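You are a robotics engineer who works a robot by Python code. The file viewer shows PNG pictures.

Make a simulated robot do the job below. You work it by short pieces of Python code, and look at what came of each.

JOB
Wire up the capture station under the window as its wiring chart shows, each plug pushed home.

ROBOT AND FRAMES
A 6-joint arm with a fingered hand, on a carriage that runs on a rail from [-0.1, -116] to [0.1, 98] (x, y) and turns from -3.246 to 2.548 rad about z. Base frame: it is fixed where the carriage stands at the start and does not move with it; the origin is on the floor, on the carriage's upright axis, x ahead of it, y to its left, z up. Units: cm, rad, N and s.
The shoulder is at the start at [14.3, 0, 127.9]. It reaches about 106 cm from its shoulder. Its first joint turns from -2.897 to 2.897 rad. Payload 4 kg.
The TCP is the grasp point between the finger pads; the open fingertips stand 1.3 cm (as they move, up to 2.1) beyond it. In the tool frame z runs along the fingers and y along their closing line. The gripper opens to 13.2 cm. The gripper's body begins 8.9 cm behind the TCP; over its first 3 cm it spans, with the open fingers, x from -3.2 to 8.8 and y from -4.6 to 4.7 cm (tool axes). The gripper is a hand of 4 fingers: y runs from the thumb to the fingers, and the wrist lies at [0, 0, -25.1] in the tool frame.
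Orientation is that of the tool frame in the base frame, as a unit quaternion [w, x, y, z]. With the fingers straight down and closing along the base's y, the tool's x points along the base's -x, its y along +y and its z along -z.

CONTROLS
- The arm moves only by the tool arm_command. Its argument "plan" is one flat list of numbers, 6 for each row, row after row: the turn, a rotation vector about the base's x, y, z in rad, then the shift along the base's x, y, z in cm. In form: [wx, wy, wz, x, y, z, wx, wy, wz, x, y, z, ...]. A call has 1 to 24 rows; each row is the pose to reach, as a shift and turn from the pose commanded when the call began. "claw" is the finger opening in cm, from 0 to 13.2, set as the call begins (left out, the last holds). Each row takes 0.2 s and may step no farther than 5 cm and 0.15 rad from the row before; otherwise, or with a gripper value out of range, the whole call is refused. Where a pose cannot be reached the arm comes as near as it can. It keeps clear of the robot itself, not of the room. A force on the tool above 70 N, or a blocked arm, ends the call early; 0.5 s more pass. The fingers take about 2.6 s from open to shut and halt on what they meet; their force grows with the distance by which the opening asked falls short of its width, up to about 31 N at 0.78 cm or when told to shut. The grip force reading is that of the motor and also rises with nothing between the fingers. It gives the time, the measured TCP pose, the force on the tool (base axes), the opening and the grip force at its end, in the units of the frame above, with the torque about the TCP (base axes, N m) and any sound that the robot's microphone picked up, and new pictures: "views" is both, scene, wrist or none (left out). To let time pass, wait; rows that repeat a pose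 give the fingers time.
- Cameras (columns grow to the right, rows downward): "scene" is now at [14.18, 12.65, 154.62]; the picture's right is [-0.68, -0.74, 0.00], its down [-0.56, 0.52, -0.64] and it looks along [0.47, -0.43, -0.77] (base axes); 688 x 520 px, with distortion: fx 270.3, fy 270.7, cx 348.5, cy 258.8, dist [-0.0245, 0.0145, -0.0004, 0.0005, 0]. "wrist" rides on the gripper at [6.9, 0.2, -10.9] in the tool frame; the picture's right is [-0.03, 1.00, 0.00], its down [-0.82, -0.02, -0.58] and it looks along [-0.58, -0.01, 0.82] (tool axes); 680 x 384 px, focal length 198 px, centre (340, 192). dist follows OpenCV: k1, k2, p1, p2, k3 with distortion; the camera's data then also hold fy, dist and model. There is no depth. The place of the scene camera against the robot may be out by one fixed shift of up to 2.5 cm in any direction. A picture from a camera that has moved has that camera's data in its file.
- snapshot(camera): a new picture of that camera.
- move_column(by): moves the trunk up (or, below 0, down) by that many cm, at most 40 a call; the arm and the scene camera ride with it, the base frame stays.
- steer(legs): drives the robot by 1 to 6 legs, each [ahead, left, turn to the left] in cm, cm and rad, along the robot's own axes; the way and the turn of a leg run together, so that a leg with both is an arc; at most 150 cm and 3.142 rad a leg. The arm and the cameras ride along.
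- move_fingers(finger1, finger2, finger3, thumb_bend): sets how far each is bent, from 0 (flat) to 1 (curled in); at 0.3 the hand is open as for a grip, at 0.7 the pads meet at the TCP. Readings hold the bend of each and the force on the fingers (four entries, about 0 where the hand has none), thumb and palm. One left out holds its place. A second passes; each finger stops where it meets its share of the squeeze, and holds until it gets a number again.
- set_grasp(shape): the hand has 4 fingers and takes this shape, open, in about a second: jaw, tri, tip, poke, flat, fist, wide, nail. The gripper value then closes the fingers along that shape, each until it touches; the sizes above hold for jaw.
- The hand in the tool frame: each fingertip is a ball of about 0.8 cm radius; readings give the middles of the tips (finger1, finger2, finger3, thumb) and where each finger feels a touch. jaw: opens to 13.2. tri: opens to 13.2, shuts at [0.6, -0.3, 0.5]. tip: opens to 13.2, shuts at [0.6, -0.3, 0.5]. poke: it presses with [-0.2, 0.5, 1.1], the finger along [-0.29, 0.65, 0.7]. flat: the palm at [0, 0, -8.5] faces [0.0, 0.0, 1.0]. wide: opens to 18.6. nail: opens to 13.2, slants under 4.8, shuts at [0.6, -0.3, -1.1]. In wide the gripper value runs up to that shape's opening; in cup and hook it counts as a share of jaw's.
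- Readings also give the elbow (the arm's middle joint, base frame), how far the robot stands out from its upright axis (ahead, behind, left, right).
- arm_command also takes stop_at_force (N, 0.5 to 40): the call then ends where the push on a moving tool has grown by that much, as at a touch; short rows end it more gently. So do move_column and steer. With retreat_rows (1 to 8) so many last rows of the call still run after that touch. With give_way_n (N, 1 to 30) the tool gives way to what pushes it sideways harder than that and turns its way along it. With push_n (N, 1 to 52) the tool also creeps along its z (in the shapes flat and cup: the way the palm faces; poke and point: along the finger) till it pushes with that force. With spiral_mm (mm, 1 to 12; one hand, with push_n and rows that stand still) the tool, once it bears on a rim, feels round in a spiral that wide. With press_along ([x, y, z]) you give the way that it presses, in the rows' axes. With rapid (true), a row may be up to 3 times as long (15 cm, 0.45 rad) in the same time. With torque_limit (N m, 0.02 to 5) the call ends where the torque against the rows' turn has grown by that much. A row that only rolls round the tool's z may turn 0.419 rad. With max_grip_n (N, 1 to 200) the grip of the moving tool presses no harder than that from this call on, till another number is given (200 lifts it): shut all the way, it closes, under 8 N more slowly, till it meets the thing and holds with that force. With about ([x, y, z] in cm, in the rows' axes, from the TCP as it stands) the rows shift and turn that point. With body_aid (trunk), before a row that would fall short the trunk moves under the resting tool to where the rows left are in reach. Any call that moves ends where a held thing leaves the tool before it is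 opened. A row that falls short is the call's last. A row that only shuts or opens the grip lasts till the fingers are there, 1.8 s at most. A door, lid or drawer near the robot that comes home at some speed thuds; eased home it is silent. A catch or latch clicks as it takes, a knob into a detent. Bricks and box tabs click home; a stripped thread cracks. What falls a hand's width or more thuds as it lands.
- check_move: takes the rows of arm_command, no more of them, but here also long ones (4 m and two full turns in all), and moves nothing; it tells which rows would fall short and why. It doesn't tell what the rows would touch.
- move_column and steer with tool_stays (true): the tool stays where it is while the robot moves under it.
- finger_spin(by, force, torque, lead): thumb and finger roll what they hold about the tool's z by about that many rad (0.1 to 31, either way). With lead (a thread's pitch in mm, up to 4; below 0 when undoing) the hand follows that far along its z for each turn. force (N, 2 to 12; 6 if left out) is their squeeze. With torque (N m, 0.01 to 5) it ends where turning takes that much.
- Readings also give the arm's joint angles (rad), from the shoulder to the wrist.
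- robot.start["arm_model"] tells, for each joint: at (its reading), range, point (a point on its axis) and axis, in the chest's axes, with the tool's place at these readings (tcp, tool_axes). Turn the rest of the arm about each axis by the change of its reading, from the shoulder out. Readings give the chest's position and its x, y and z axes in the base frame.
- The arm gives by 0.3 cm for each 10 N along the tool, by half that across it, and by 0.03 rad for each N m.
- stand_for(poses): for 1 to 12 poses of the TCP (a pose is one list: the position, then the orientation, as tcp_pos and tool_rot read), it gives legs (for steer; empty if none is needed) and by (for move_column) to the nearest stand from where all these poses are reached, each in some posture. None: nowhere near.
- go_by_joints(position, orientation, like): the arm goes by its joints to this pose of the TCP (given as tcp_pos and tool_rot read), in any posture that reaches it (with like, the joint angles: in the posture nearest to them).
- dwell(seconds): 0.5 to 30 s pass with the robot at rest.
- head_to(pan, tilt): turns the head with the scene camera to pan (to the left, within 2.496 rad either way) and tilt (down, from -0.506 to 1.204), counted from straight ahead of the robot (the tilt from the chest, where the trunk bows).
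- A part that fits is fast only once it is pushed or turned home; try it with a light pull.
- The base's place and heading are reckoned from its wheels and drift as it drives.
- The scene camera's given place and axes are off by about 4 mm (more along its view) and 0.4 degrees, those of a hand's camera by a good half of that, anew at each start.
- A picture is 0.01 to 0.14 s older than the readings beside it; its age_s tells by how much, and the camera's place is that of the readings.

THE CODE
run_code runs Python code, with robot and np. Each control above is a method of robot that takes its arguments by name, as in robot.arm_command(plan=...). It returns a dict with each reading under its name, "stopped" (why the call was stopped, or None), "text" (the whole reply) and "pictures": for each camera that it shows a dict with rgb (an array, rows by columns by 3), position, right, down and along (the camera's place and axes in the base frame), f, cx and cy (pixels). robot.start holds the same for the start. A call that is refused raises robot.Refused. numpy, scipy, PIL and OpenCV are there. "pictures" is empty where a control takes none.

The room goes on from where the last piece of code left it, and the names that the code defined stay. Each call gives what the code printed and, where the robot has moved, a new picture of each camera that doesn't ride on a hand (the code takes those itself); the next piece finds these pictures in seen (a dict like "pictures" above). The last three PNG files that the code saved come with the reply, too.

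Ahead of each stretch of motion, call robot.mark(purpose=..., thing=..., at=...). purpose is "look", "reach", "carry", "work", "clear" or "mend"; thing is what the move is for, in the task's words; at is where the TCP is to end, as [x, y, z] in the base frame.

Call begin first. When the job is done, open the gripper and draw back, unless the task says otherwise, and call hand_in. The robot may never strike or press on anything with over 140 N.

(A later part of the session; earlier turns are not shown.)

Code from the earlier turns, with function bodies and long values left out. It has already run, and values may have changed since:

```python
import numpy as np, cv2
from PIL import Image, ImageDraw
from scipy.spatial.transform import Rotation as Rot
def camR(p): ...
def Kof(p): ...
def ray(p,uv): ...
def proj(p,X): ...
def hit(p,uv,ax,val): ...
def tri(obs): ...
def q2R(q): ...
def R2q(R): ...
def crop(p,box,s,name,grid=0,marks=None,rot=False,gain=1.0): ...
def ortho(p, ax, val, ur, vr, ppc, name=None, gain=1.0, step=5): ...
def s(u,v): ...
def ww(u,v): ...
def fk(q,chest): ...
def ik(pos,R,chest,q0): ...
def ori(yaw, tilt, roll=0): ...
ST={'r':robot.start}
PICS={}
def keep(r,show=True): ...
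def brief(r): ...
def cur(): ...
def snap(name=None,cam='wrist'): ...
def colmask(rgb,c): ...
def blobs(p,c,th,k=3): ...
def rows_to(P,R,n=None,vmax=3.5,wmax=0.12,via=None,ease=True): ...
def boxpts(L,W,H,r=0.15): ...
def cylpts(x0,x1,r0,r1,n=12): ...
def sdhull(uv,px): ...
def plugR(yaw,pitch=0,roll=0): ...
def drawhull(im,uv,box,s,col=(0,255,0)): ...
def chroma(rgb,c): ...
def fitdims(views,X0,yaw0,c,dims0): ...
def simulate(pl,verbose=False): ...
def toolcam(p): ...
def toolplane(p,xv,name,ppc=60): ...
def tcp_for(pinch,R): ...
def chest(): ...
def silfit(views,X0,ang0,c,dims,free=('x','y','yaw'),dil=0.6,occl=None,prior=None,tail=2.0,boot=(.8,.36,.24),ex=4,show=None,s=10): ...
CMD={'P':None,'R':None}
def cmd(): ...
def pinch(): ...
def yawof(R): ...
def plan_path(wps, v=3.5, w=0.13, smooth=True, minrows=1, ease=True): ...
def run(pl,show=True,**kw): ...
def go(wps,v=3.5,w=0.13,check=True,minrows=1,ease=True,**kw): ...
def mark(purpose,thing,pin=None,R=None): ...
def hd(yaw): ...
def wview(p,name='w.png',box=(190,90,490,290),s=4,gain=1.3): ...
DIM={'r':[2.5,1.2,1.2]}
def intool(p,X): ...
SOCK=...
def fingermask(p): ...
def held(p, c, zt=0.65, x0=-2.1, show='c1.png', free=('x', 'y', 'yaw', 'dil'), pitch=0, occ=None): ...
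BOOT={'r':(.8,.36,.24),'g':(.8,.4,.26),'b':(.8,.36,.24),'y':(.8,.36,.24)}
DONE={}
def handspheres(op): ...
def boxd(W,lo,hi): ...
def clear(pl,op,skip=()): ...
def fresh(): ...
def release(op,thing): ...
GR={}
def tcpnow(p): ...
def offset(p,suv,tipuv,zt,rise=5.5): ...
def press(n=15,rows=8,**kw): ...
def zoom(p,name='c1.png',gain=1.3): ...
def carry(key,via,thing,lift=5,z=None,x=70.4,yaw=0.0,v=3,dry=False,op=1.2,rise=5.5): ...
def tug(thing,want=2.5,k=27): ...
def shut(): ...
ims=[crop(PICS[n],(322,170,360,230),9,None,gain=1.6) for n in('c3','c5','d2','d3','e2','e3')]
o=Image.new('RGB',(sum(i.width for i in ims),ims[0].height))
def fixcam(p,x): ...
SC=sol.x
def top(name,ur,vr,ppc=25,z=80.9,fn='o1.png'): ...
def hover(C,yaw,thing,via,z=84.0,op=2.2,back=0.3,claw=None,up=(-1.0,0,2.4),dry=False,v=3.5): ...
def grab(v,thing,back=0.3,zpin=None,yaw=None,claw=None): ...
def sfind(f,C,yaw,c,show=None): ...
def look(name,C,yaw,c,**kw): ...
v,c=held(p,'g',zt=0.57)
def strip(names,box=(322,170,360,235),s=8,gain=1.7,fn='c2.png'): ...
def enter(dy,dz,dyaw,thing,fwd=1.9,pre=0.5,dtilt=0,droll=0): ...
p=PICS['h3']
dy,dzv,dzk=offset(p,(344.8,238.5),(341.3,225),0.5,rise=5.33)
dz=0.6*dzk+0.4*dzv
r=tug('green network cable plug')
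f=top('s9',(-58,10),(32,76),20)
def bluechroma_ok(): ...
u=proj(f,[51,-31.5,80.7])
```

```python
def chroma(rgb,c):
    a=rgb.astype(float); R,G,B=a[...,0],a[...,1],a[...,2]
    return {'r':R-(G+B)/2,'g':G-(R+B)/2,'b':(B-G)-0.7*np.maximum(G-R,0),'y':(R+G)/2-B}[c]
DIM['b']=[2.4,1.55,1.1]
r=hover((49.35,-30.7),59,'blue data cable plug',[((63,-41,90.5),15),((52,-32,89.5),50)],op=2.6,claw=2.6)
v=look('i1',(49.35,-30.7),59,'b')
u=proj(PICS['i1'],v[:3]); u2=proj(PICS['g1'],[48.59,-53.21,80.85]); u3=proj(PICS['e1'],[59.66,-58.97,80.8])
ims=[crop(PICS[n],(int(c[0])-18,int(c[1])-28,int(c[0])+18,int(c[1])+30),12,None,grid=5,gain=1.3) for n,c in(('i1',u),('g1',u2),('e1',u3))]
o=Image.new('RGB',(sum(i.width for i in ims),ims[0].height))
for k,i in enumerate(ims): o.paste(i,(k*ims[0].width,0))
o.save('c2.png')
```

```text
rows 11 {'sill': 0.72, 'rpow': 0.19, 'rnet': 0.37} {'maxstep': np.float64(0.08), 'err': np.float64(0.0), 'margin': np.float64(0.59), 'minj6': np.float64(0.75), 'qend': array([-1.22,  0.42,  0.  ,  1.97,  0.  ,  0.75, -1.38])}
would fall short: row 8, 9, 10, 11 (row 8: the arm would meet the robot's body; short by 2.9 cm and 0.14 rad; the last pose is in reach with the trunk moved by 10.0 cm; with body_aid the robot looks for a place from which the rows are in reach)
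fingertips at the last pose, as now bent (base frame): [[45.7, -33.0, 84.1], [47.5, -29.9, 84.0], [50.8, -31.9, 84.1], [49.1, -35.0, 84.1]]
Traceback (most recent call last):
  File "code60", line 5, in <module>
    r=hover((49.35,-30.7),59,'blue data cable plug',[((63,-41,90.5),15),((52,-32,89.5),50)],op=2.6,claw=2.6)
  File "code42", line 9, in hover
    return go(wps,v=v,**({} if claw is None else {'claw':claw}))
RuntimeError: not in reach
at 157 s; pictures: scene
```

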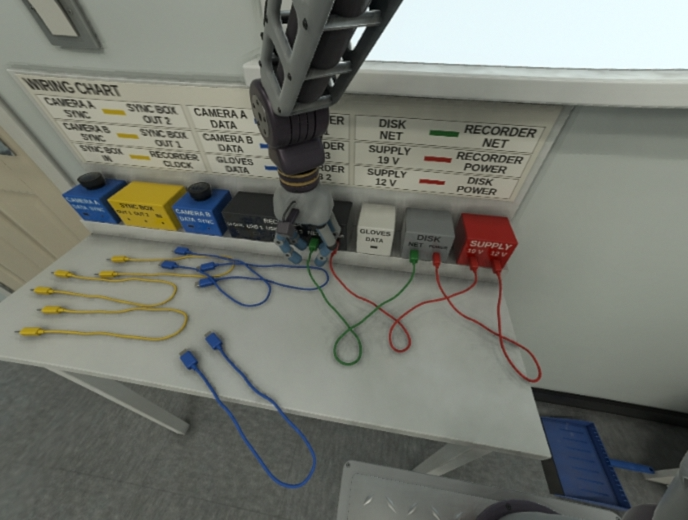

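```python
P0=pinch(); mark('clear','green network cable plug',(64.5,-46,90.5),ori(20,0))
wps=[(P0+[-1.0,0,2.4],ori(0,0)),((64.5,-46,90.5),ori(20,0))]
print(clear(plan_path(wps),2.3))
r=go(wps,claw=2.6)
p=snap('i0'); crop(p,(0,60,680,300),2,'c2.png',rot=True,gain=1.4)
robot.mark(purpose='reach',thing='blue data cable plug',at=[47.5,-27,91])
r=keep(robot.steer(legs=[[0,0,0.35]])); print(r['robot x, y, heading'],r['chest position'],r['stands out']); CMD['P']=None; fresh()
p=snap('i0b'); crop(p,(0,0,680,384),2,'w.png',rot=True)
```

```text
{'sill': 0.67, 'rpow': 0.21, 'rnet': 0.16}
t 158.2 stop None tcp [62.71, -46.25, 91.22] F [0.3, -0.2, 0.6] T [-0.03, -0.02, -0.01] w 2.48 gf 0.0 q [-0.798, 0.243, 0.0, 2.023, 0.002, 0.878, -1.112]
    {"joints allow a turn about the tool's z of": [4.014, -1.92]}
t 159.8 stop None tcp [47.17, -26.54, 91.15] F [0.0, 0.2, -0.4] T [-0.01, 0.0, -0.07] w 2.48 gf 0.1 q [-0.799, 0.243, 0.0, 2.025, 0.0, 0.878, -1.11]
[-0.34, -79.46, 0.368] [29.3, -68.25, 97.13] [84.1, 33.6, 191.8, 60.3]
at 160 s; pictures: scene, c2.png, w.png
```

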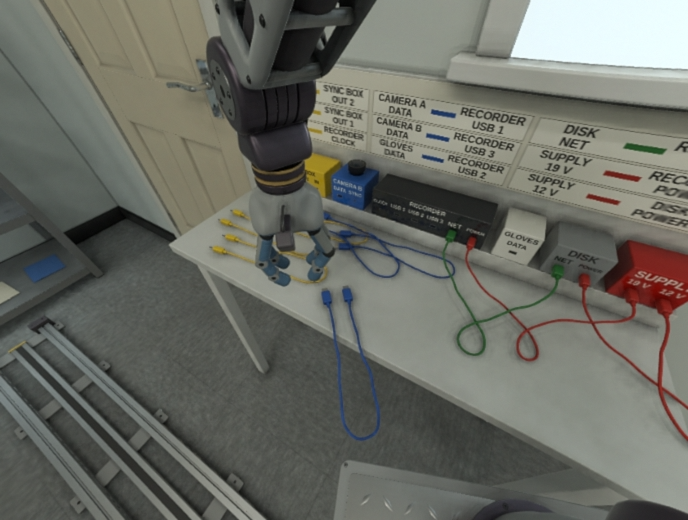

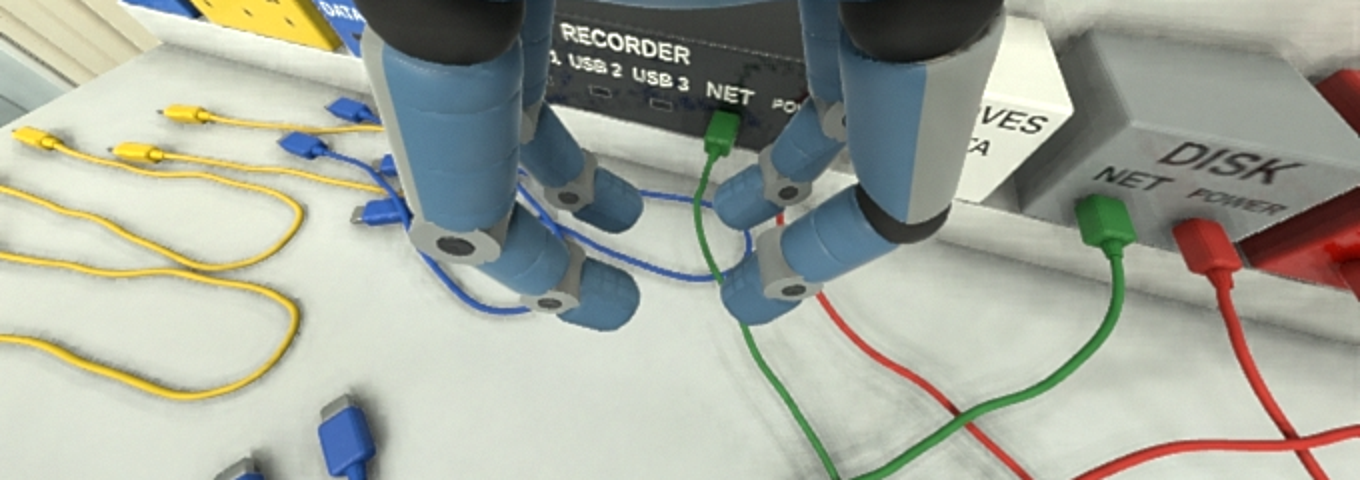

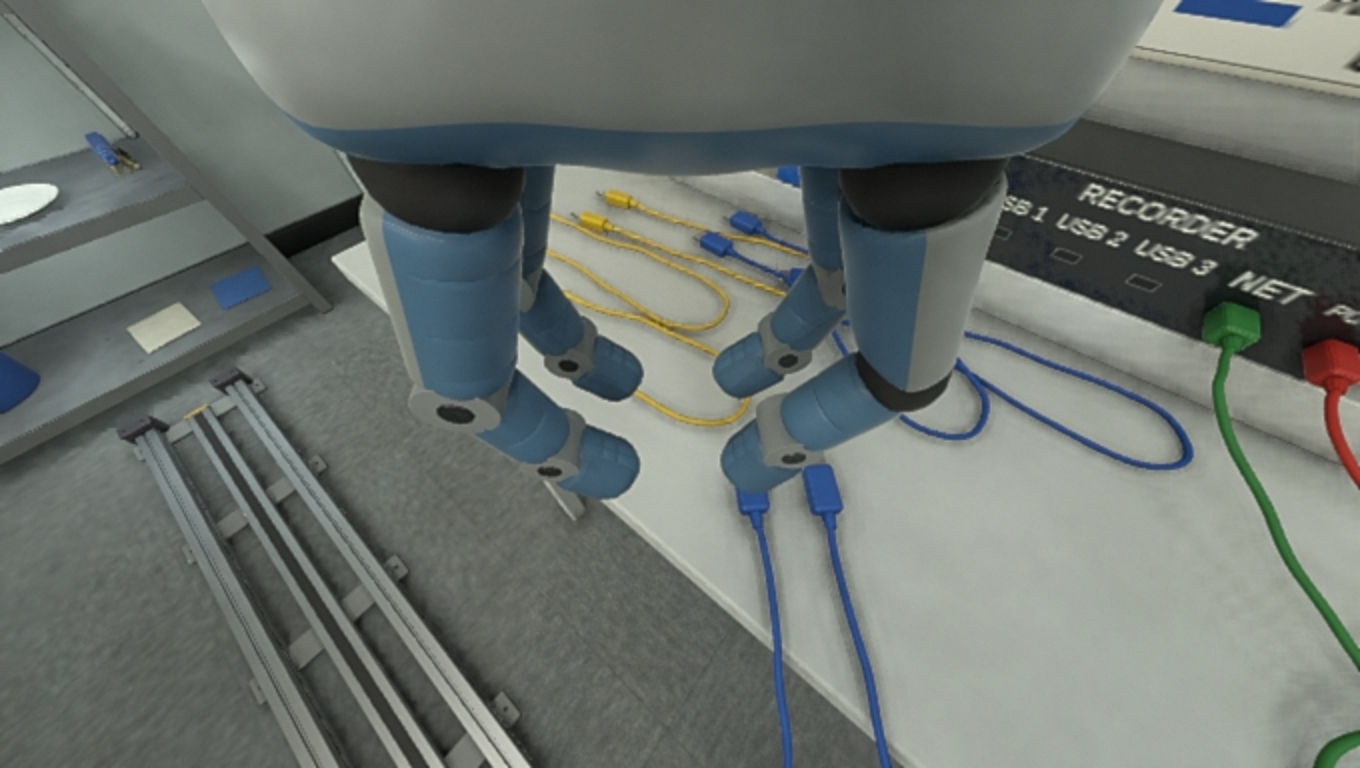

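```python
def simulate(pl,verbose=False):
    ch=np.array(ST['r']['chest position']); A=Rot.from_matrix(np.array(ST['r']['chest axes']).T); q=np.array(ST['r']['joint angles']); P0,Rc=cmd(); out=[]
    for i in range(len(pl)//6):
        row=np.array(pl[6*i:6*i+6]); q2,e,mg=ik(A.inv().apply(P0+row[3:]-ch),A.inv()*Rot.from_rotvec(row[:3])*Rc,np.zeros(3),q)
        out.append((np.abs(q2-q).max(),e,mg,abs(q2[5]))); q=q2
    o=np.array(out); return 'step %.2f margin %.2f minj6 %.2f q %s'%(o[:,0].max(),o[:,2].min(),o[:,3].min(),q.round(2))
p=PICS['i0b']
for n,uv in(('usb2',(1067,257)),('usb3',(1143,283))):
    u=(680-uv[0]/2-.5,384-uv[1]/2-.5); print(n,hit(p,u,2,86.2).round(2))
p0=PICS['i0']
for n,uv in(('usb2',(601,92)),('usb3',(661,104))):
    u=(680-uv[0]/2-.5,300-uv[1]/2-.5); print('before',n,hit(p0,u,2,86.2).round(2))
vv,c=silfit([p],[53,-33.2,80.75],[57,0,0],'b',DIM['b'],free=('x','y','yaw'),dil=0.1,tail=.5,boot=BOOT['b'],occl=[fingermask(p)]); print(vv.round(2))
vv0,c=silfit([p0],[53,-33.2,80.75],[57,0,0],'b',DIM['b'],free=('x','y','yaw'),dil=0.1,tail=.5,boot=BOOT['b']); print(vv0.round(2))
C=np.array([49.35,-30.8])+(vv[:2]-[53.0,-33.2])
r=hover(C,59,'blue data cable plug',[],op=2.6,up=None)
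v=look('i1',C,59,'b')
u=proj(PICS['i1'],v[:3]); u2=proj(PICS['g1'],[48.59,-53.21,80.85]); u3=proj(PICS['e1'],[59.66,-58.97,80.8])
ims=[crop(PICS[n],(int(c[0])-18,int(c[1])-28,int(c[0])+18,int(c[1])+30),12,None,grid=5,gain=1.3) for n,c in(('i1',u),('g1',u2),('e1',u3))]
o=Image.new('RGB',(sum(i.width for i in ims),ims[0].height))
for k,i in enumerate(ims): o.paste(i,(k*ims[0].width,0))
o.save('c2.png')
```

```text
usb2 [ 73.49 -36.81  86.2 ]
usb3 [ 73.59 -40.81  86.2 ]
before usb2 [ 74.23 -37.3   86.2 ]
before usb3 [ 74.36 -41.26  86.2 ]
[ 52.82 -32.15  80.75  40.5    0.     0.     2.4    1.55   1.1    0.1 ]
[ 53.19 -33.04  80.75  57.24   0.     0.     2.4    1.55   1.1    0.1 ]
rows 5 {} step 0.12 margin 0.35 minj6 0.66 q [-0.73  0.27  0.    2.22  0.    0.66 -1.5 ]
t 161.5 stop None tcp [48.23, -31.32, 84.68] F [0.1, 0.7, 0.9] T [0.01, 0.0, -0.02] w 2.48 gf 0.0 q [-0.73, 0.272, 0.0, 2.206, 0.003, 0.665, -1.508]
    {"joints allow a turn about the tool's z of": [4.538, -1.396]}
plug [ 50.51 -29.05  80.75  43.46   0.     0.     2.4    1.55   1.1    0.31] 2.6
at 162 s; pictures: scene, w.png, c1.png, c2.png
```

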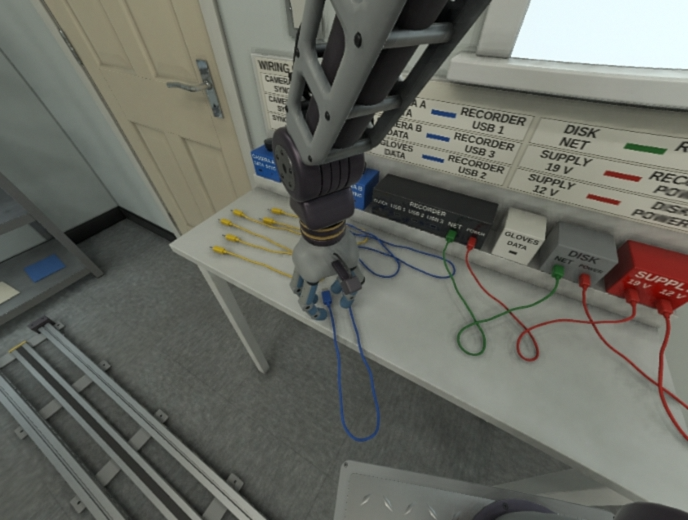

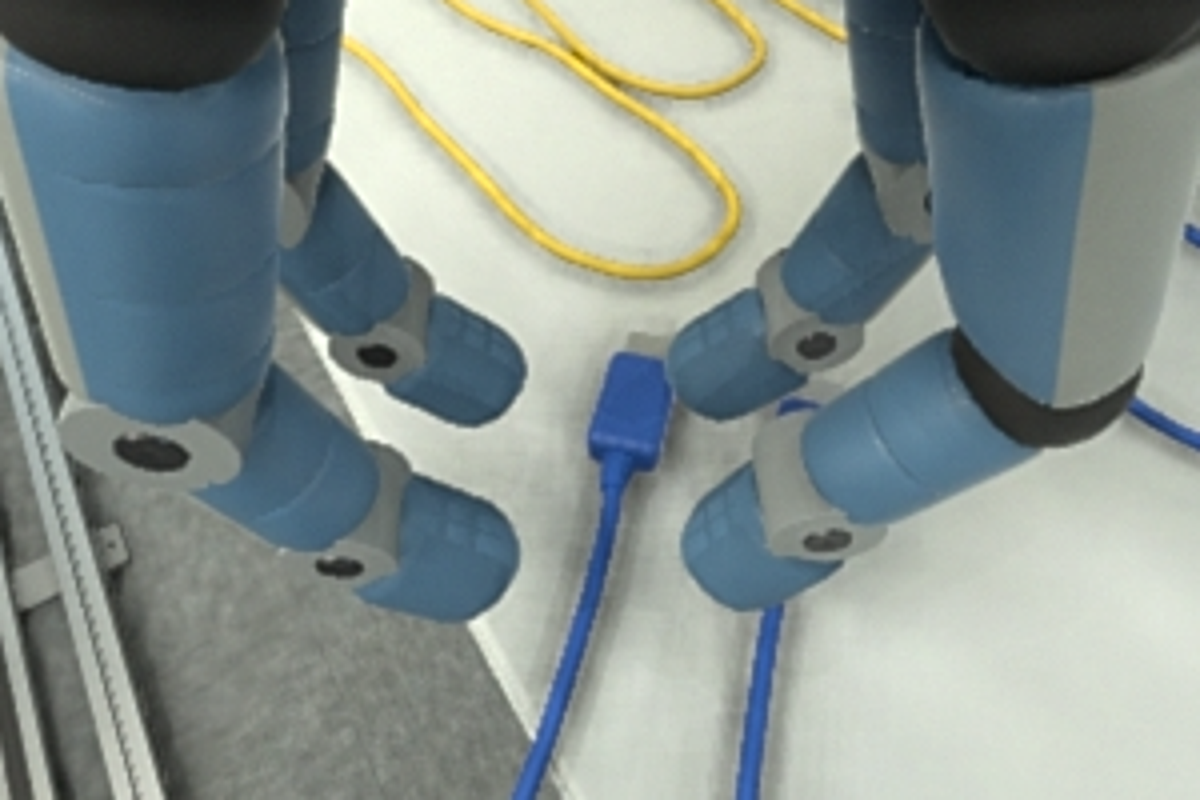

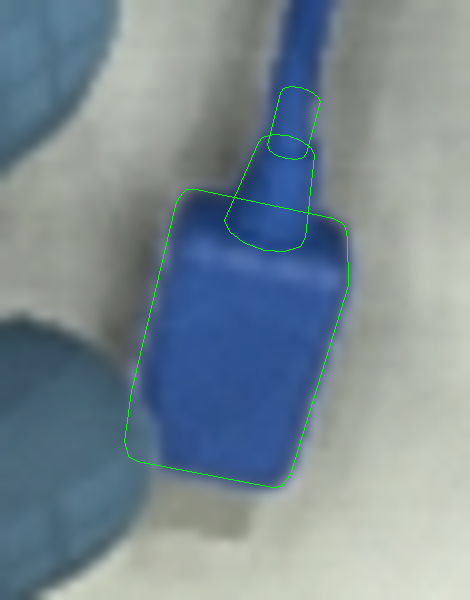

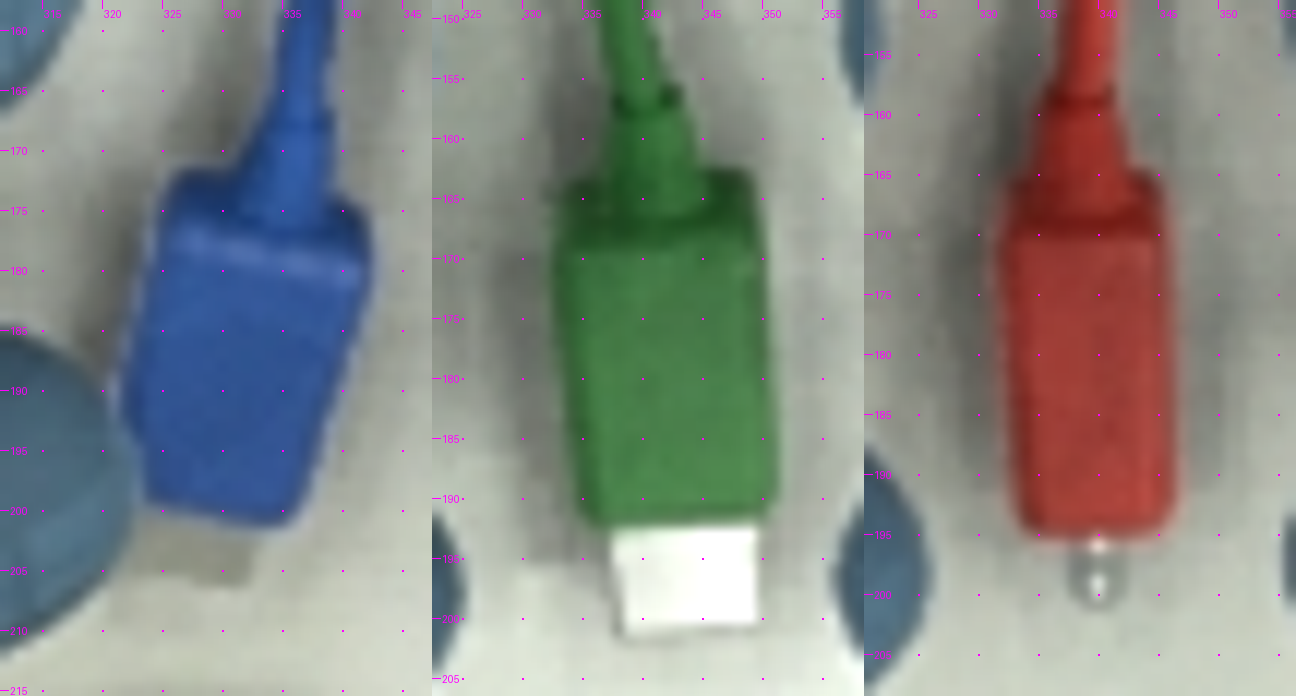

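```python
def wv(x,y): return (490-x/4-.5,290-y/4-.5)
def full(x,y): return (680-x/2-.5,384-y/2-.5)
X,e=tri([(PICS['g1'],wv(227,693)),(PICS['h1'],wv(78,600)),(PICS['g3'],wv(175,623)),(PICS['b3'],full(474,538))]); print('screw',X.round(1),e)
zp=X[2]
print('b3 plate pts',[hit(PICS['b3'],full(*u),2,zp).round(1).tolist() for u in[(490,538),(470,690),(455,765),(160,560),(476,530)]])
s=snap('s10','scene'); crop(s,(300,380,688,520),3.5,'c1.png',grid=20,gain=1.4)
crop(PICS['s9'],(300,380,688,520),3.5,'c2.png',grid=20,gain=1.4)
crop(PICS['b3'],(380,0,680,140),4.5,'c3.png',rot=True,gain=1.2)
print(ST['r']['text'])
```

```text
screw [ 40.3 -57.6  76.4] [array([-0.3, -0.2]), array([ 0.2, -0.7]), array([-0.5,  0.5]), array([0.4, 0.3])]
b3 plate pts [[41.6, -57.7, 76.4], [42.1, -66.9, 76.4], [42.0, -70.3, 76.4], [17.8, -57.4, 76.4], [40.4, -57.0, 76.4]]
time_s: 161.5
tcp_pos: [48.23, -31.32, 84.68]
tool_rot: [-0.001, -0.493, 0.87, -0.001]
ft_force: [0.1, 0.7, 0.9]
ft_torque: [0.01, 0.0, -0.02]
gripper_width: 2.48
gripper_force: 0.0
shape: tip
bend: [0.62, 0.62, 0.62, 0.63]
finger forces: [0.0, 0.0, 0.0, 0.0, 0.1, 0.1]
fingertips: [[1.77, 2.14, 0.52], [-1.78, 2.13, 0.58], [-1.78, -2.08, 0.51], [1.76, -2.09, 0.49]]
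joint angles: [-0.73, 0.272, 0.0, 2.206, 0.003, 0.665, -1.508]
elbow: [36.31, -54.67, 137.1]
joints allow a turn about the tool's z of: [4.538, -1.396]
trunk travel left (down, up): [-28.7, 34.2]
robot x, y, heading: [-0.34, -79.45, 0.368]
stands out: [84.2, 33.6, 191.7, 60.3]
chest position: [29.3, -68.23, 97.13]
chest axes: [[0.9336, 0.3583, -0.0001], [-0.3583, 0.9336, 0.0], [0.0, 0.0001, 1.0]]
head pan, tilt: [0.148, 0.798]
at 162 s; pictures: c1.png, c2.png, c3.png
```

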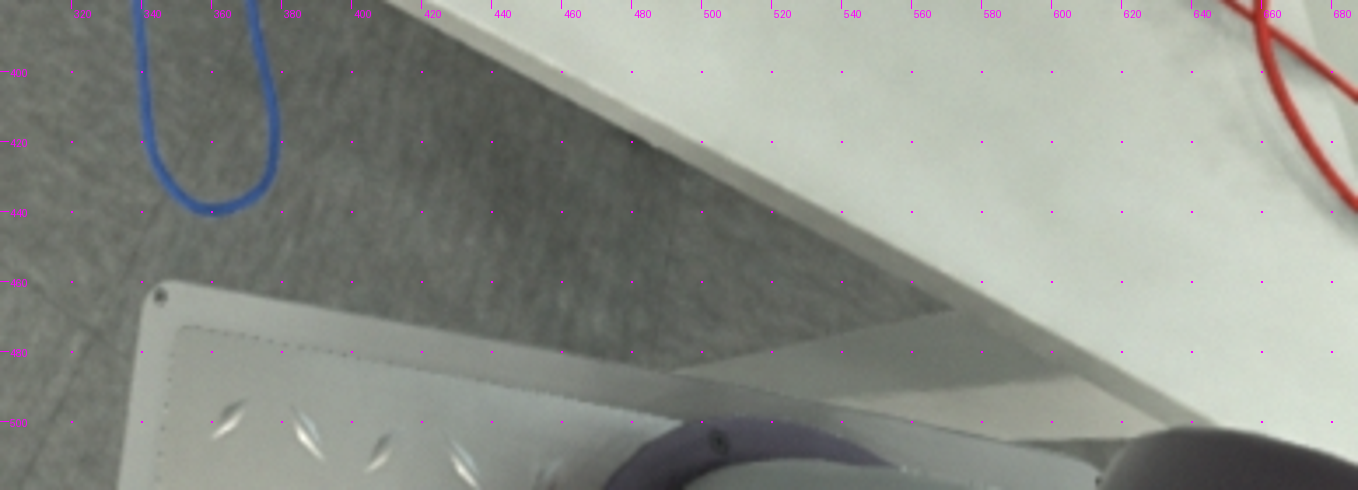

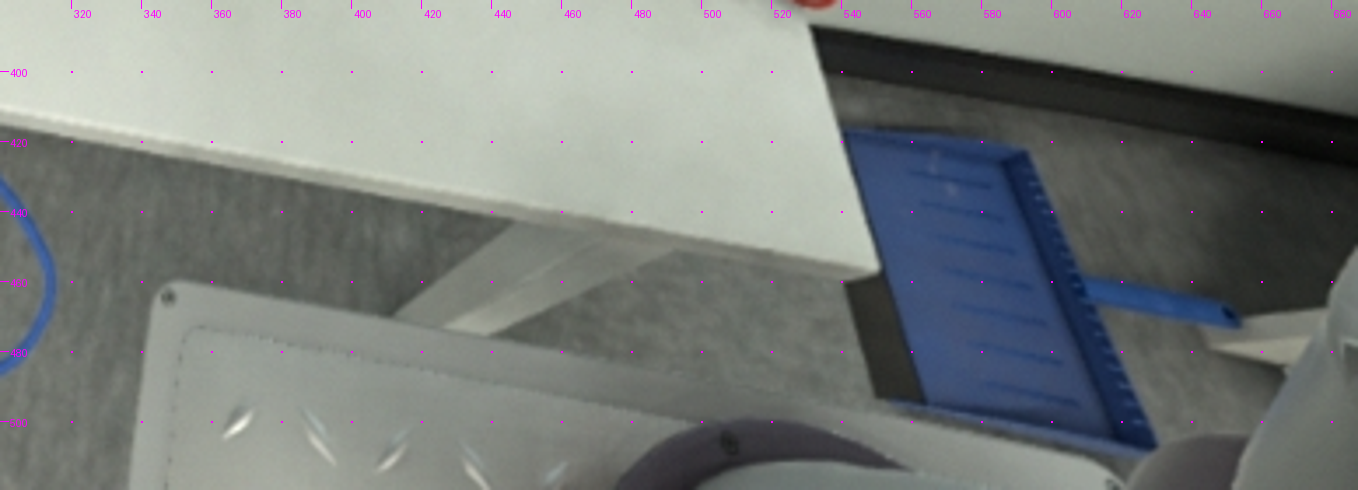

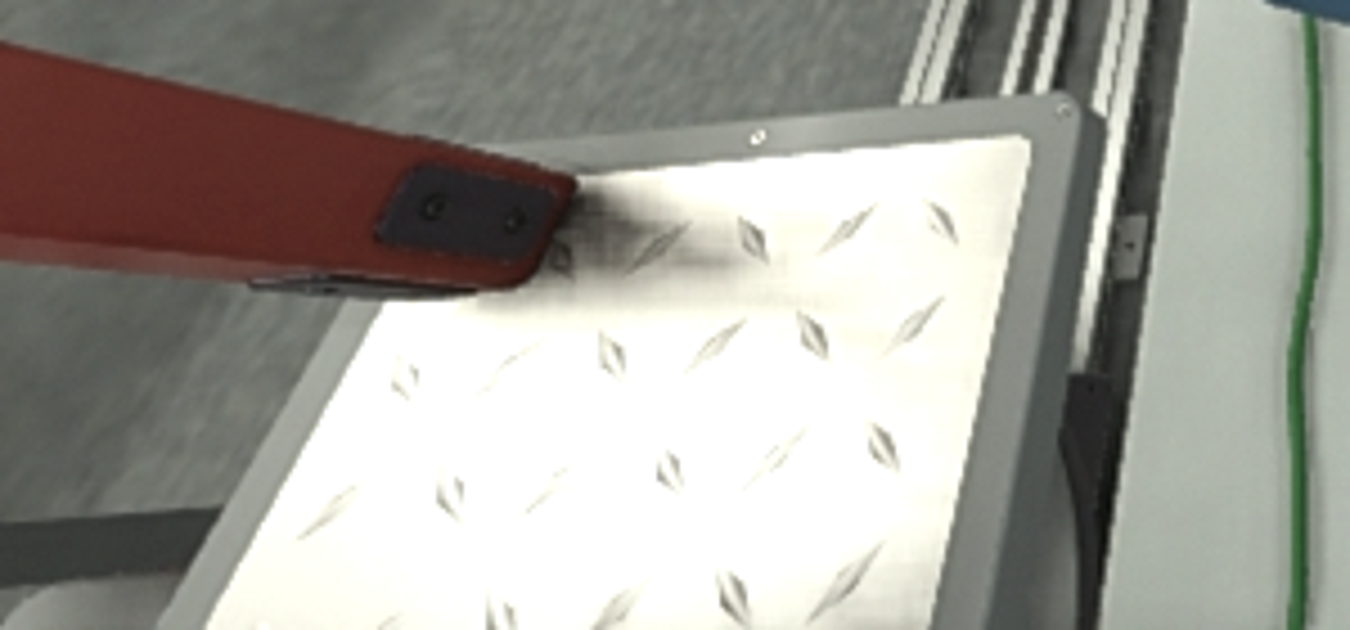

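```python
r=grab(v,'blue data cable plug')
snap('i2')
assert abs(r['tcp_pos'][2]-81.5)<0.3
r=shut()
p=snap('i3'); wview(p); v,c=held(p,'b',zt=GR['z']-80.85); rel=v[3]-yawof(p['R']); print(v.round(2),intool(p,v[:3]).round(2),rel)
strip(['i2','i3'],s=11)
```

```text
down: tcp [48.94, -30.74, 81.46] F [-1.2, 0.4, 0.6] stop True None
shut: tcp [ 48.73 -30.71  81.36] F [0.0, 0.5, 1.8] forces [0.0, 27.3, 27.3, 0.0, 0.0, 0.0] touch [None, [-1.73, 0.88, 0.36], [-1.93, -0.81, 0.39], None] tips [[-1.76, 1.37, 0.41], [-1.89, -1.25, 0.43]]
[ 50.23 -29.25  80.91  41.28   0.     0.     2.4    1.55   1.1    0.51] [-2.1   0.07  0.51] -2.1503368167671795
at 166 s; pictures: scene, w.png, c1.png, c2.png
```

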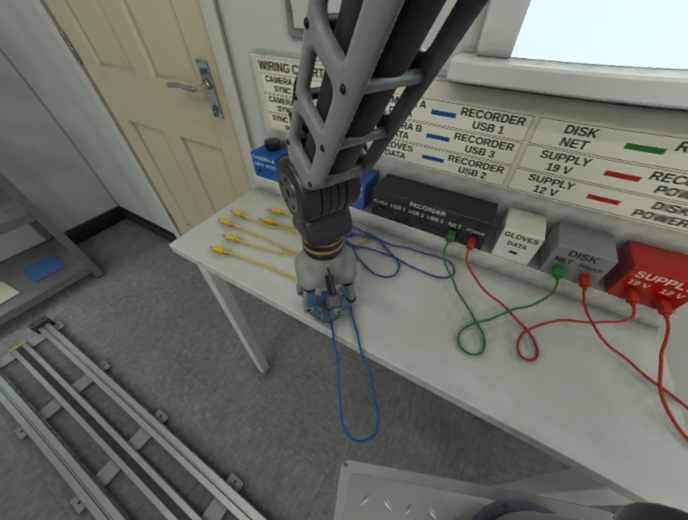

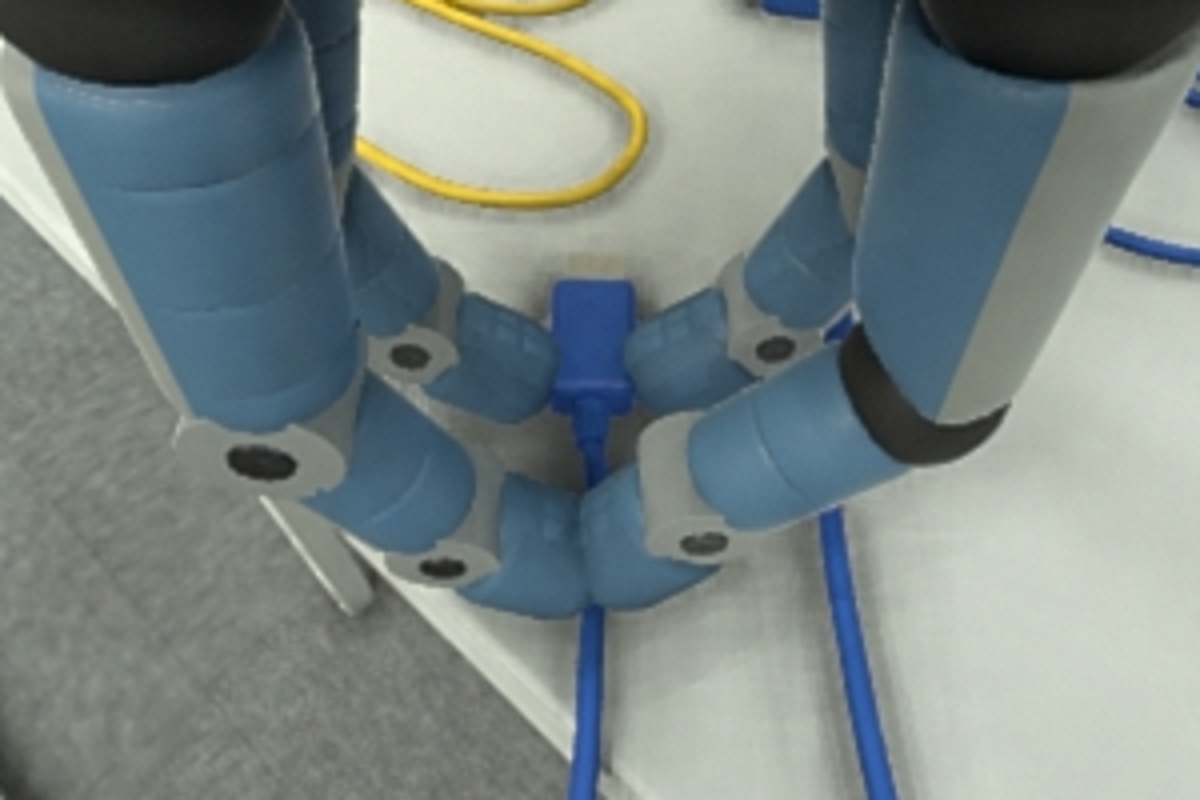

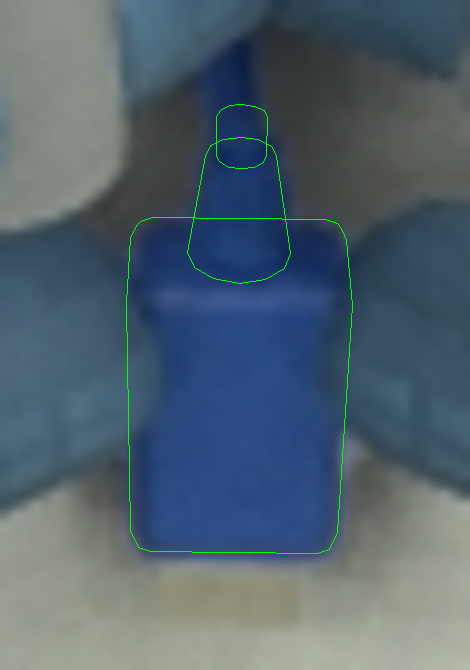

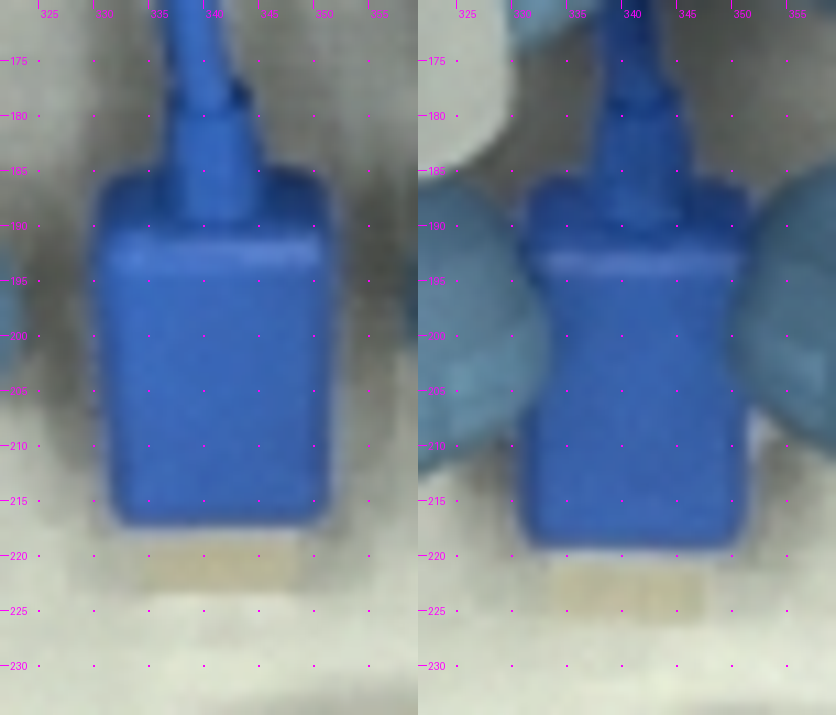

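```python
SOCK0=dict(SOCK)
for k in SOCK: SOCK[k]=SOCK0[k]+0.6
XF=73.9
r=carry('gl',[((58,-33,89),30),((63.5,-52,90.5),8)],'blue data cable plug to GLOVES DATA',lift=5.5,rise=5.35,yaw=0.4-rel,x=69.8,op=1.6)
p=snap('i4'); wview(p); zoom(p,'c2.png',1.3)
v,c=held(p,'b',zt=0.5); print(v.round(2),intool(p,v[:3]).round(2),v[3]-yawof(p['R']))
```

```text
rows 16 {} step 0.07 margin 0.27 minj6 0.62 q [ 0.08  0.21  0.    2.22  0.    0.71 -1.33]
t 170.0 stop None tcp [68.23, -56.89, 86.49] F [0.2, 0.2, -1.0] T [0.03, -0.01, -0.02] w 0.02 gf 31.5 q [0.087, 0.218, 0.0, 2.218, 0.005, 0.705, -1.344]
    {'touch': [None, [-1.87, 0.96, 0.37], [-1.95, -0.81, 0.42], None], "joints allow a turn about the tool's z of": [4.363, -1.571]}
[0.1, 27.4, 27.4, 0.1, 0.0, 0.0]
[ 70.36 -56.87  86.07   0.79   0.     0.     2.4    1.55   1.1    0.08] [-2.18  0.03  0.5 ] -2.0744286201979927
at 170 s; pictures: scene, w.png, c2.png, c1.png
```

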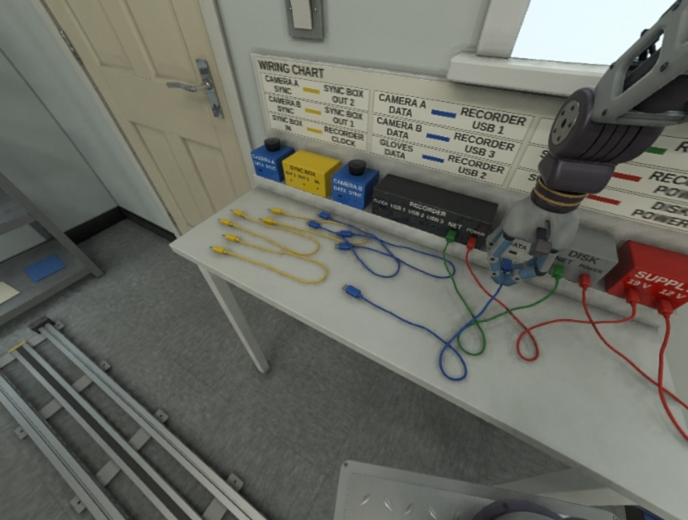

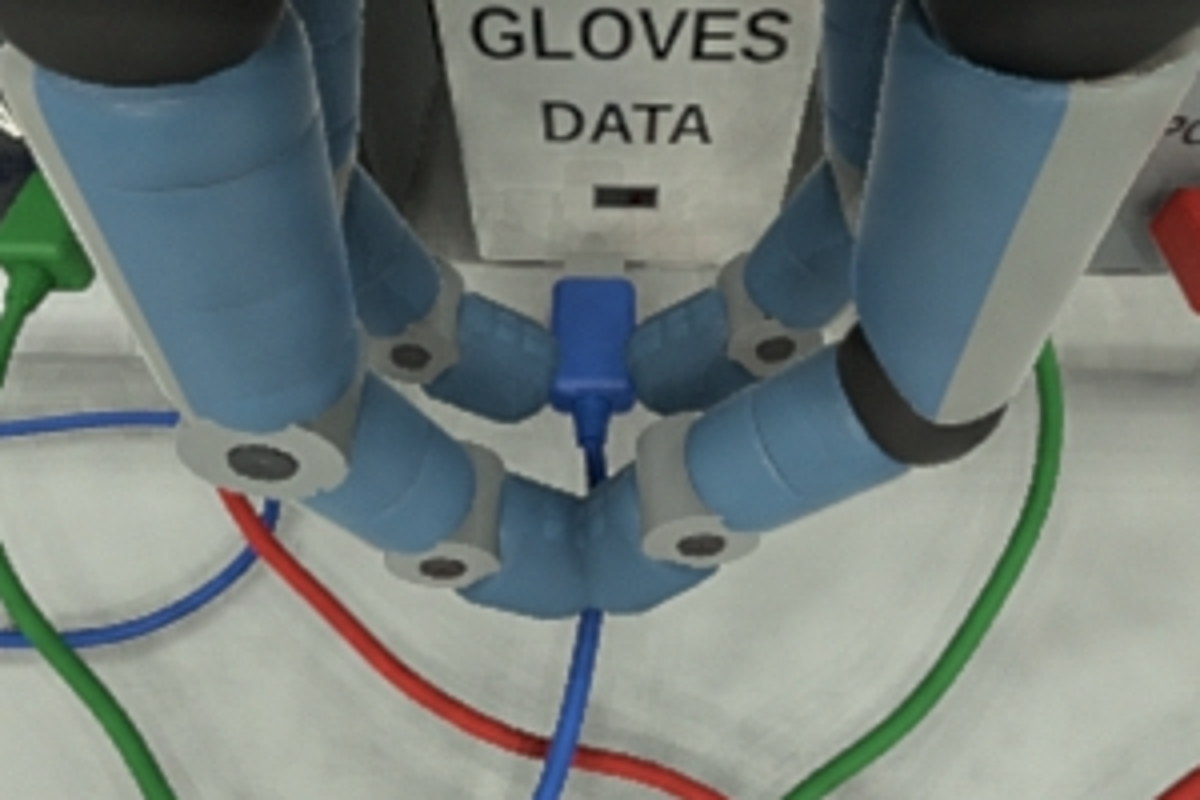

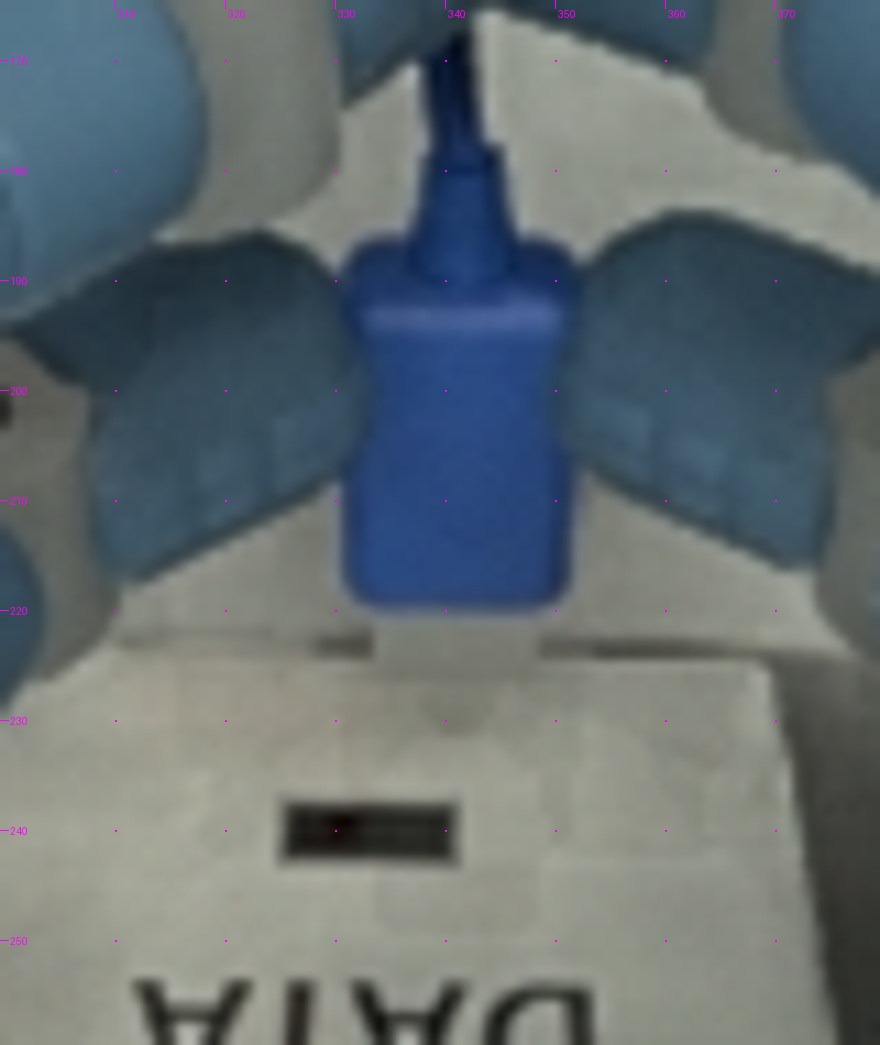

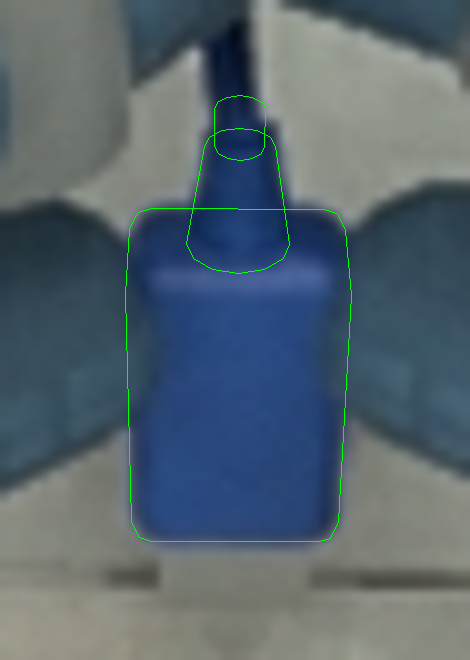

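```python
S=hit(p,(333.0,240.1),2,86.3); print('socket by height',S.round(2),'tcp',tcpnow(p).round(2))
XE=74.1
dy,dzv,dzk=offset(p,(333.0,240.1),(340.9,224),0.5-0.15,rise=5.42-0.15)
print('edge yaw',[hit(p,u,2,84.3).round(2) for u in((312,222.6),(368,223.7))])
dz=0.65*dzk+0.35*dzv
r=enter(dy,dz,-0.3,'blue data cable plug into GLOVES DATA',fwd=2.0,pre=0.8)
zoom(snap('i5'),'c2.png',1.6)
```

```text
socket by height [ 74.1  -57.45  86.3 ] tcp [ 68.21 -56.95  86.53]
socket [ 74.1  -57.45  86.3 ] tip [ 72.31 -56.84  86.22] dy -0.61 dz vis 0.08 dz kin 0.1
edge yaw [array([ 74.06, -59.42,  84.3 ]), array([ 74.11, -54.29,  84.3 ])]
enter: tcp [69.96, -57.45, 86.9] F [-2.4, 0.2, -0.9] stop False None
at 172 s; pictures: scene, c2.png
```

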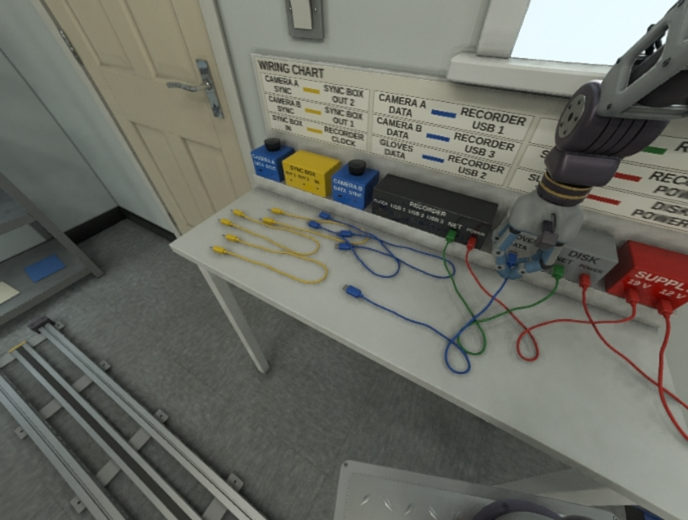

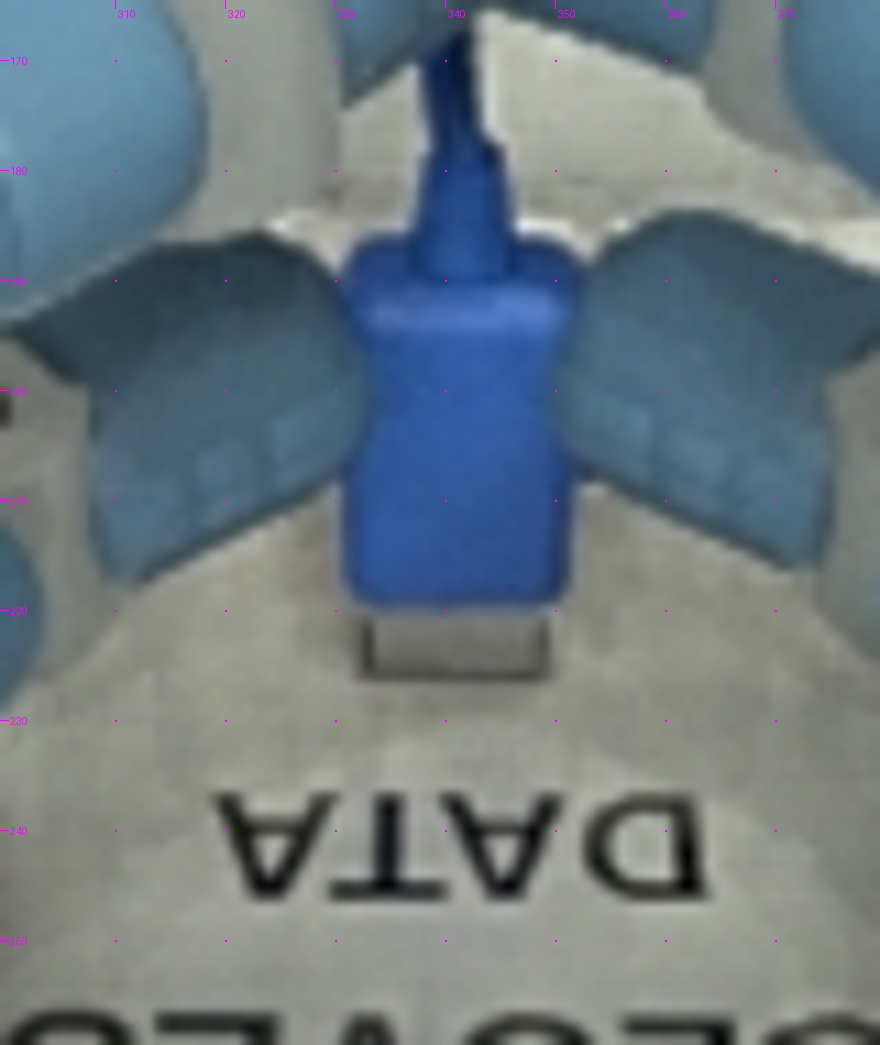

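```python
for k in SOCK: SOCK[k]=SOCK0[k]
XF=74.2
r=press(n=17,rows=10); zoom(snap('i6'),gain=1.6)
```

```text
press: tcp [70.87, -57.51, 86.81] F [-16.2, 0.9, 2.4] stop None heard snap [0.1, 28.6, 27.4, 0.0, 0.0, 0.0]
at 174 s; pictures: scene, c1.png
```

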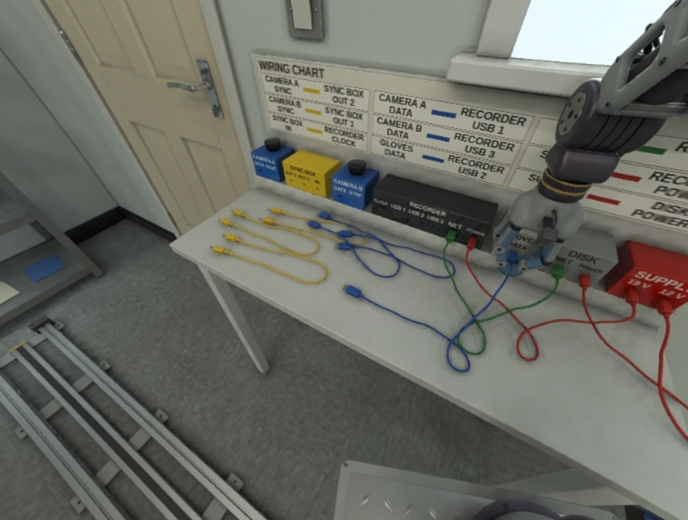

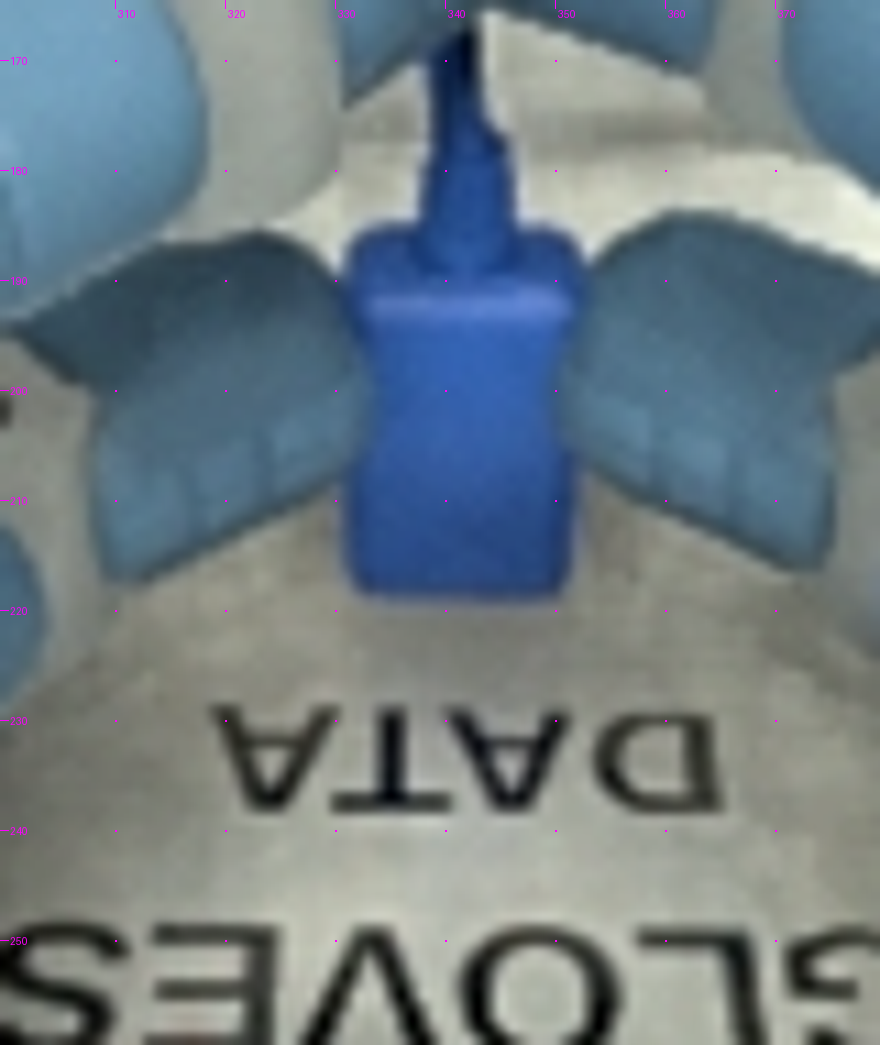

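```python
r=tug('blue data cable plug'); zoom(snap('i7'),'c2.png',1.6)
assert r['mean force'][0]>1.2
DONE['gl']=1
release(2.5,'blue data cable plug')
s=snap('s11','scene')
Rz=Rot.from_euler('z',0.358); SC2=np.r_[Rz.apply(SC[:3]),Rz.apply(SC[3:])]
KP=[(74.25,SOCK[k],86.2) for k in('usb3','usb2','usb1','clock')]+[(74.25,y,86.2) for y in(6.6,2.7,-3.9,-7.9,-12,-18.5,-22.5)]+[(73,SOCK[k],86.2) for k in('rnet','rpow','dnet','dpow','19V','12V')]
crop(s,(240,130,690,330),3,'c1.png',marks=proj(fixcam(s,SC2),KP),gain=1.4)
for X in(SC,SC2): sfind(fixcam(s,X),(54,-33),75,'b')
ortho(fixcam(s,SC2),2,80.8,(-66,10),(42,76),18,'o1.png',gain=1.3,step=2)
```

```text
pull: tcp [70.7, -57.45, 86.94] F 2.83 [2.83, -0.43, -0.16] heard None
released 2.55 [-0.5, 0.2, -0.7] None
head camera: plug [ 54.13 -33.04  80.75  83.96] 1.9
head camera: plug [ 54.06 -32.68  80.75  84.01] 1.9
at 176 s; pictures: scene, c2.png, c1.png, o1.png
```

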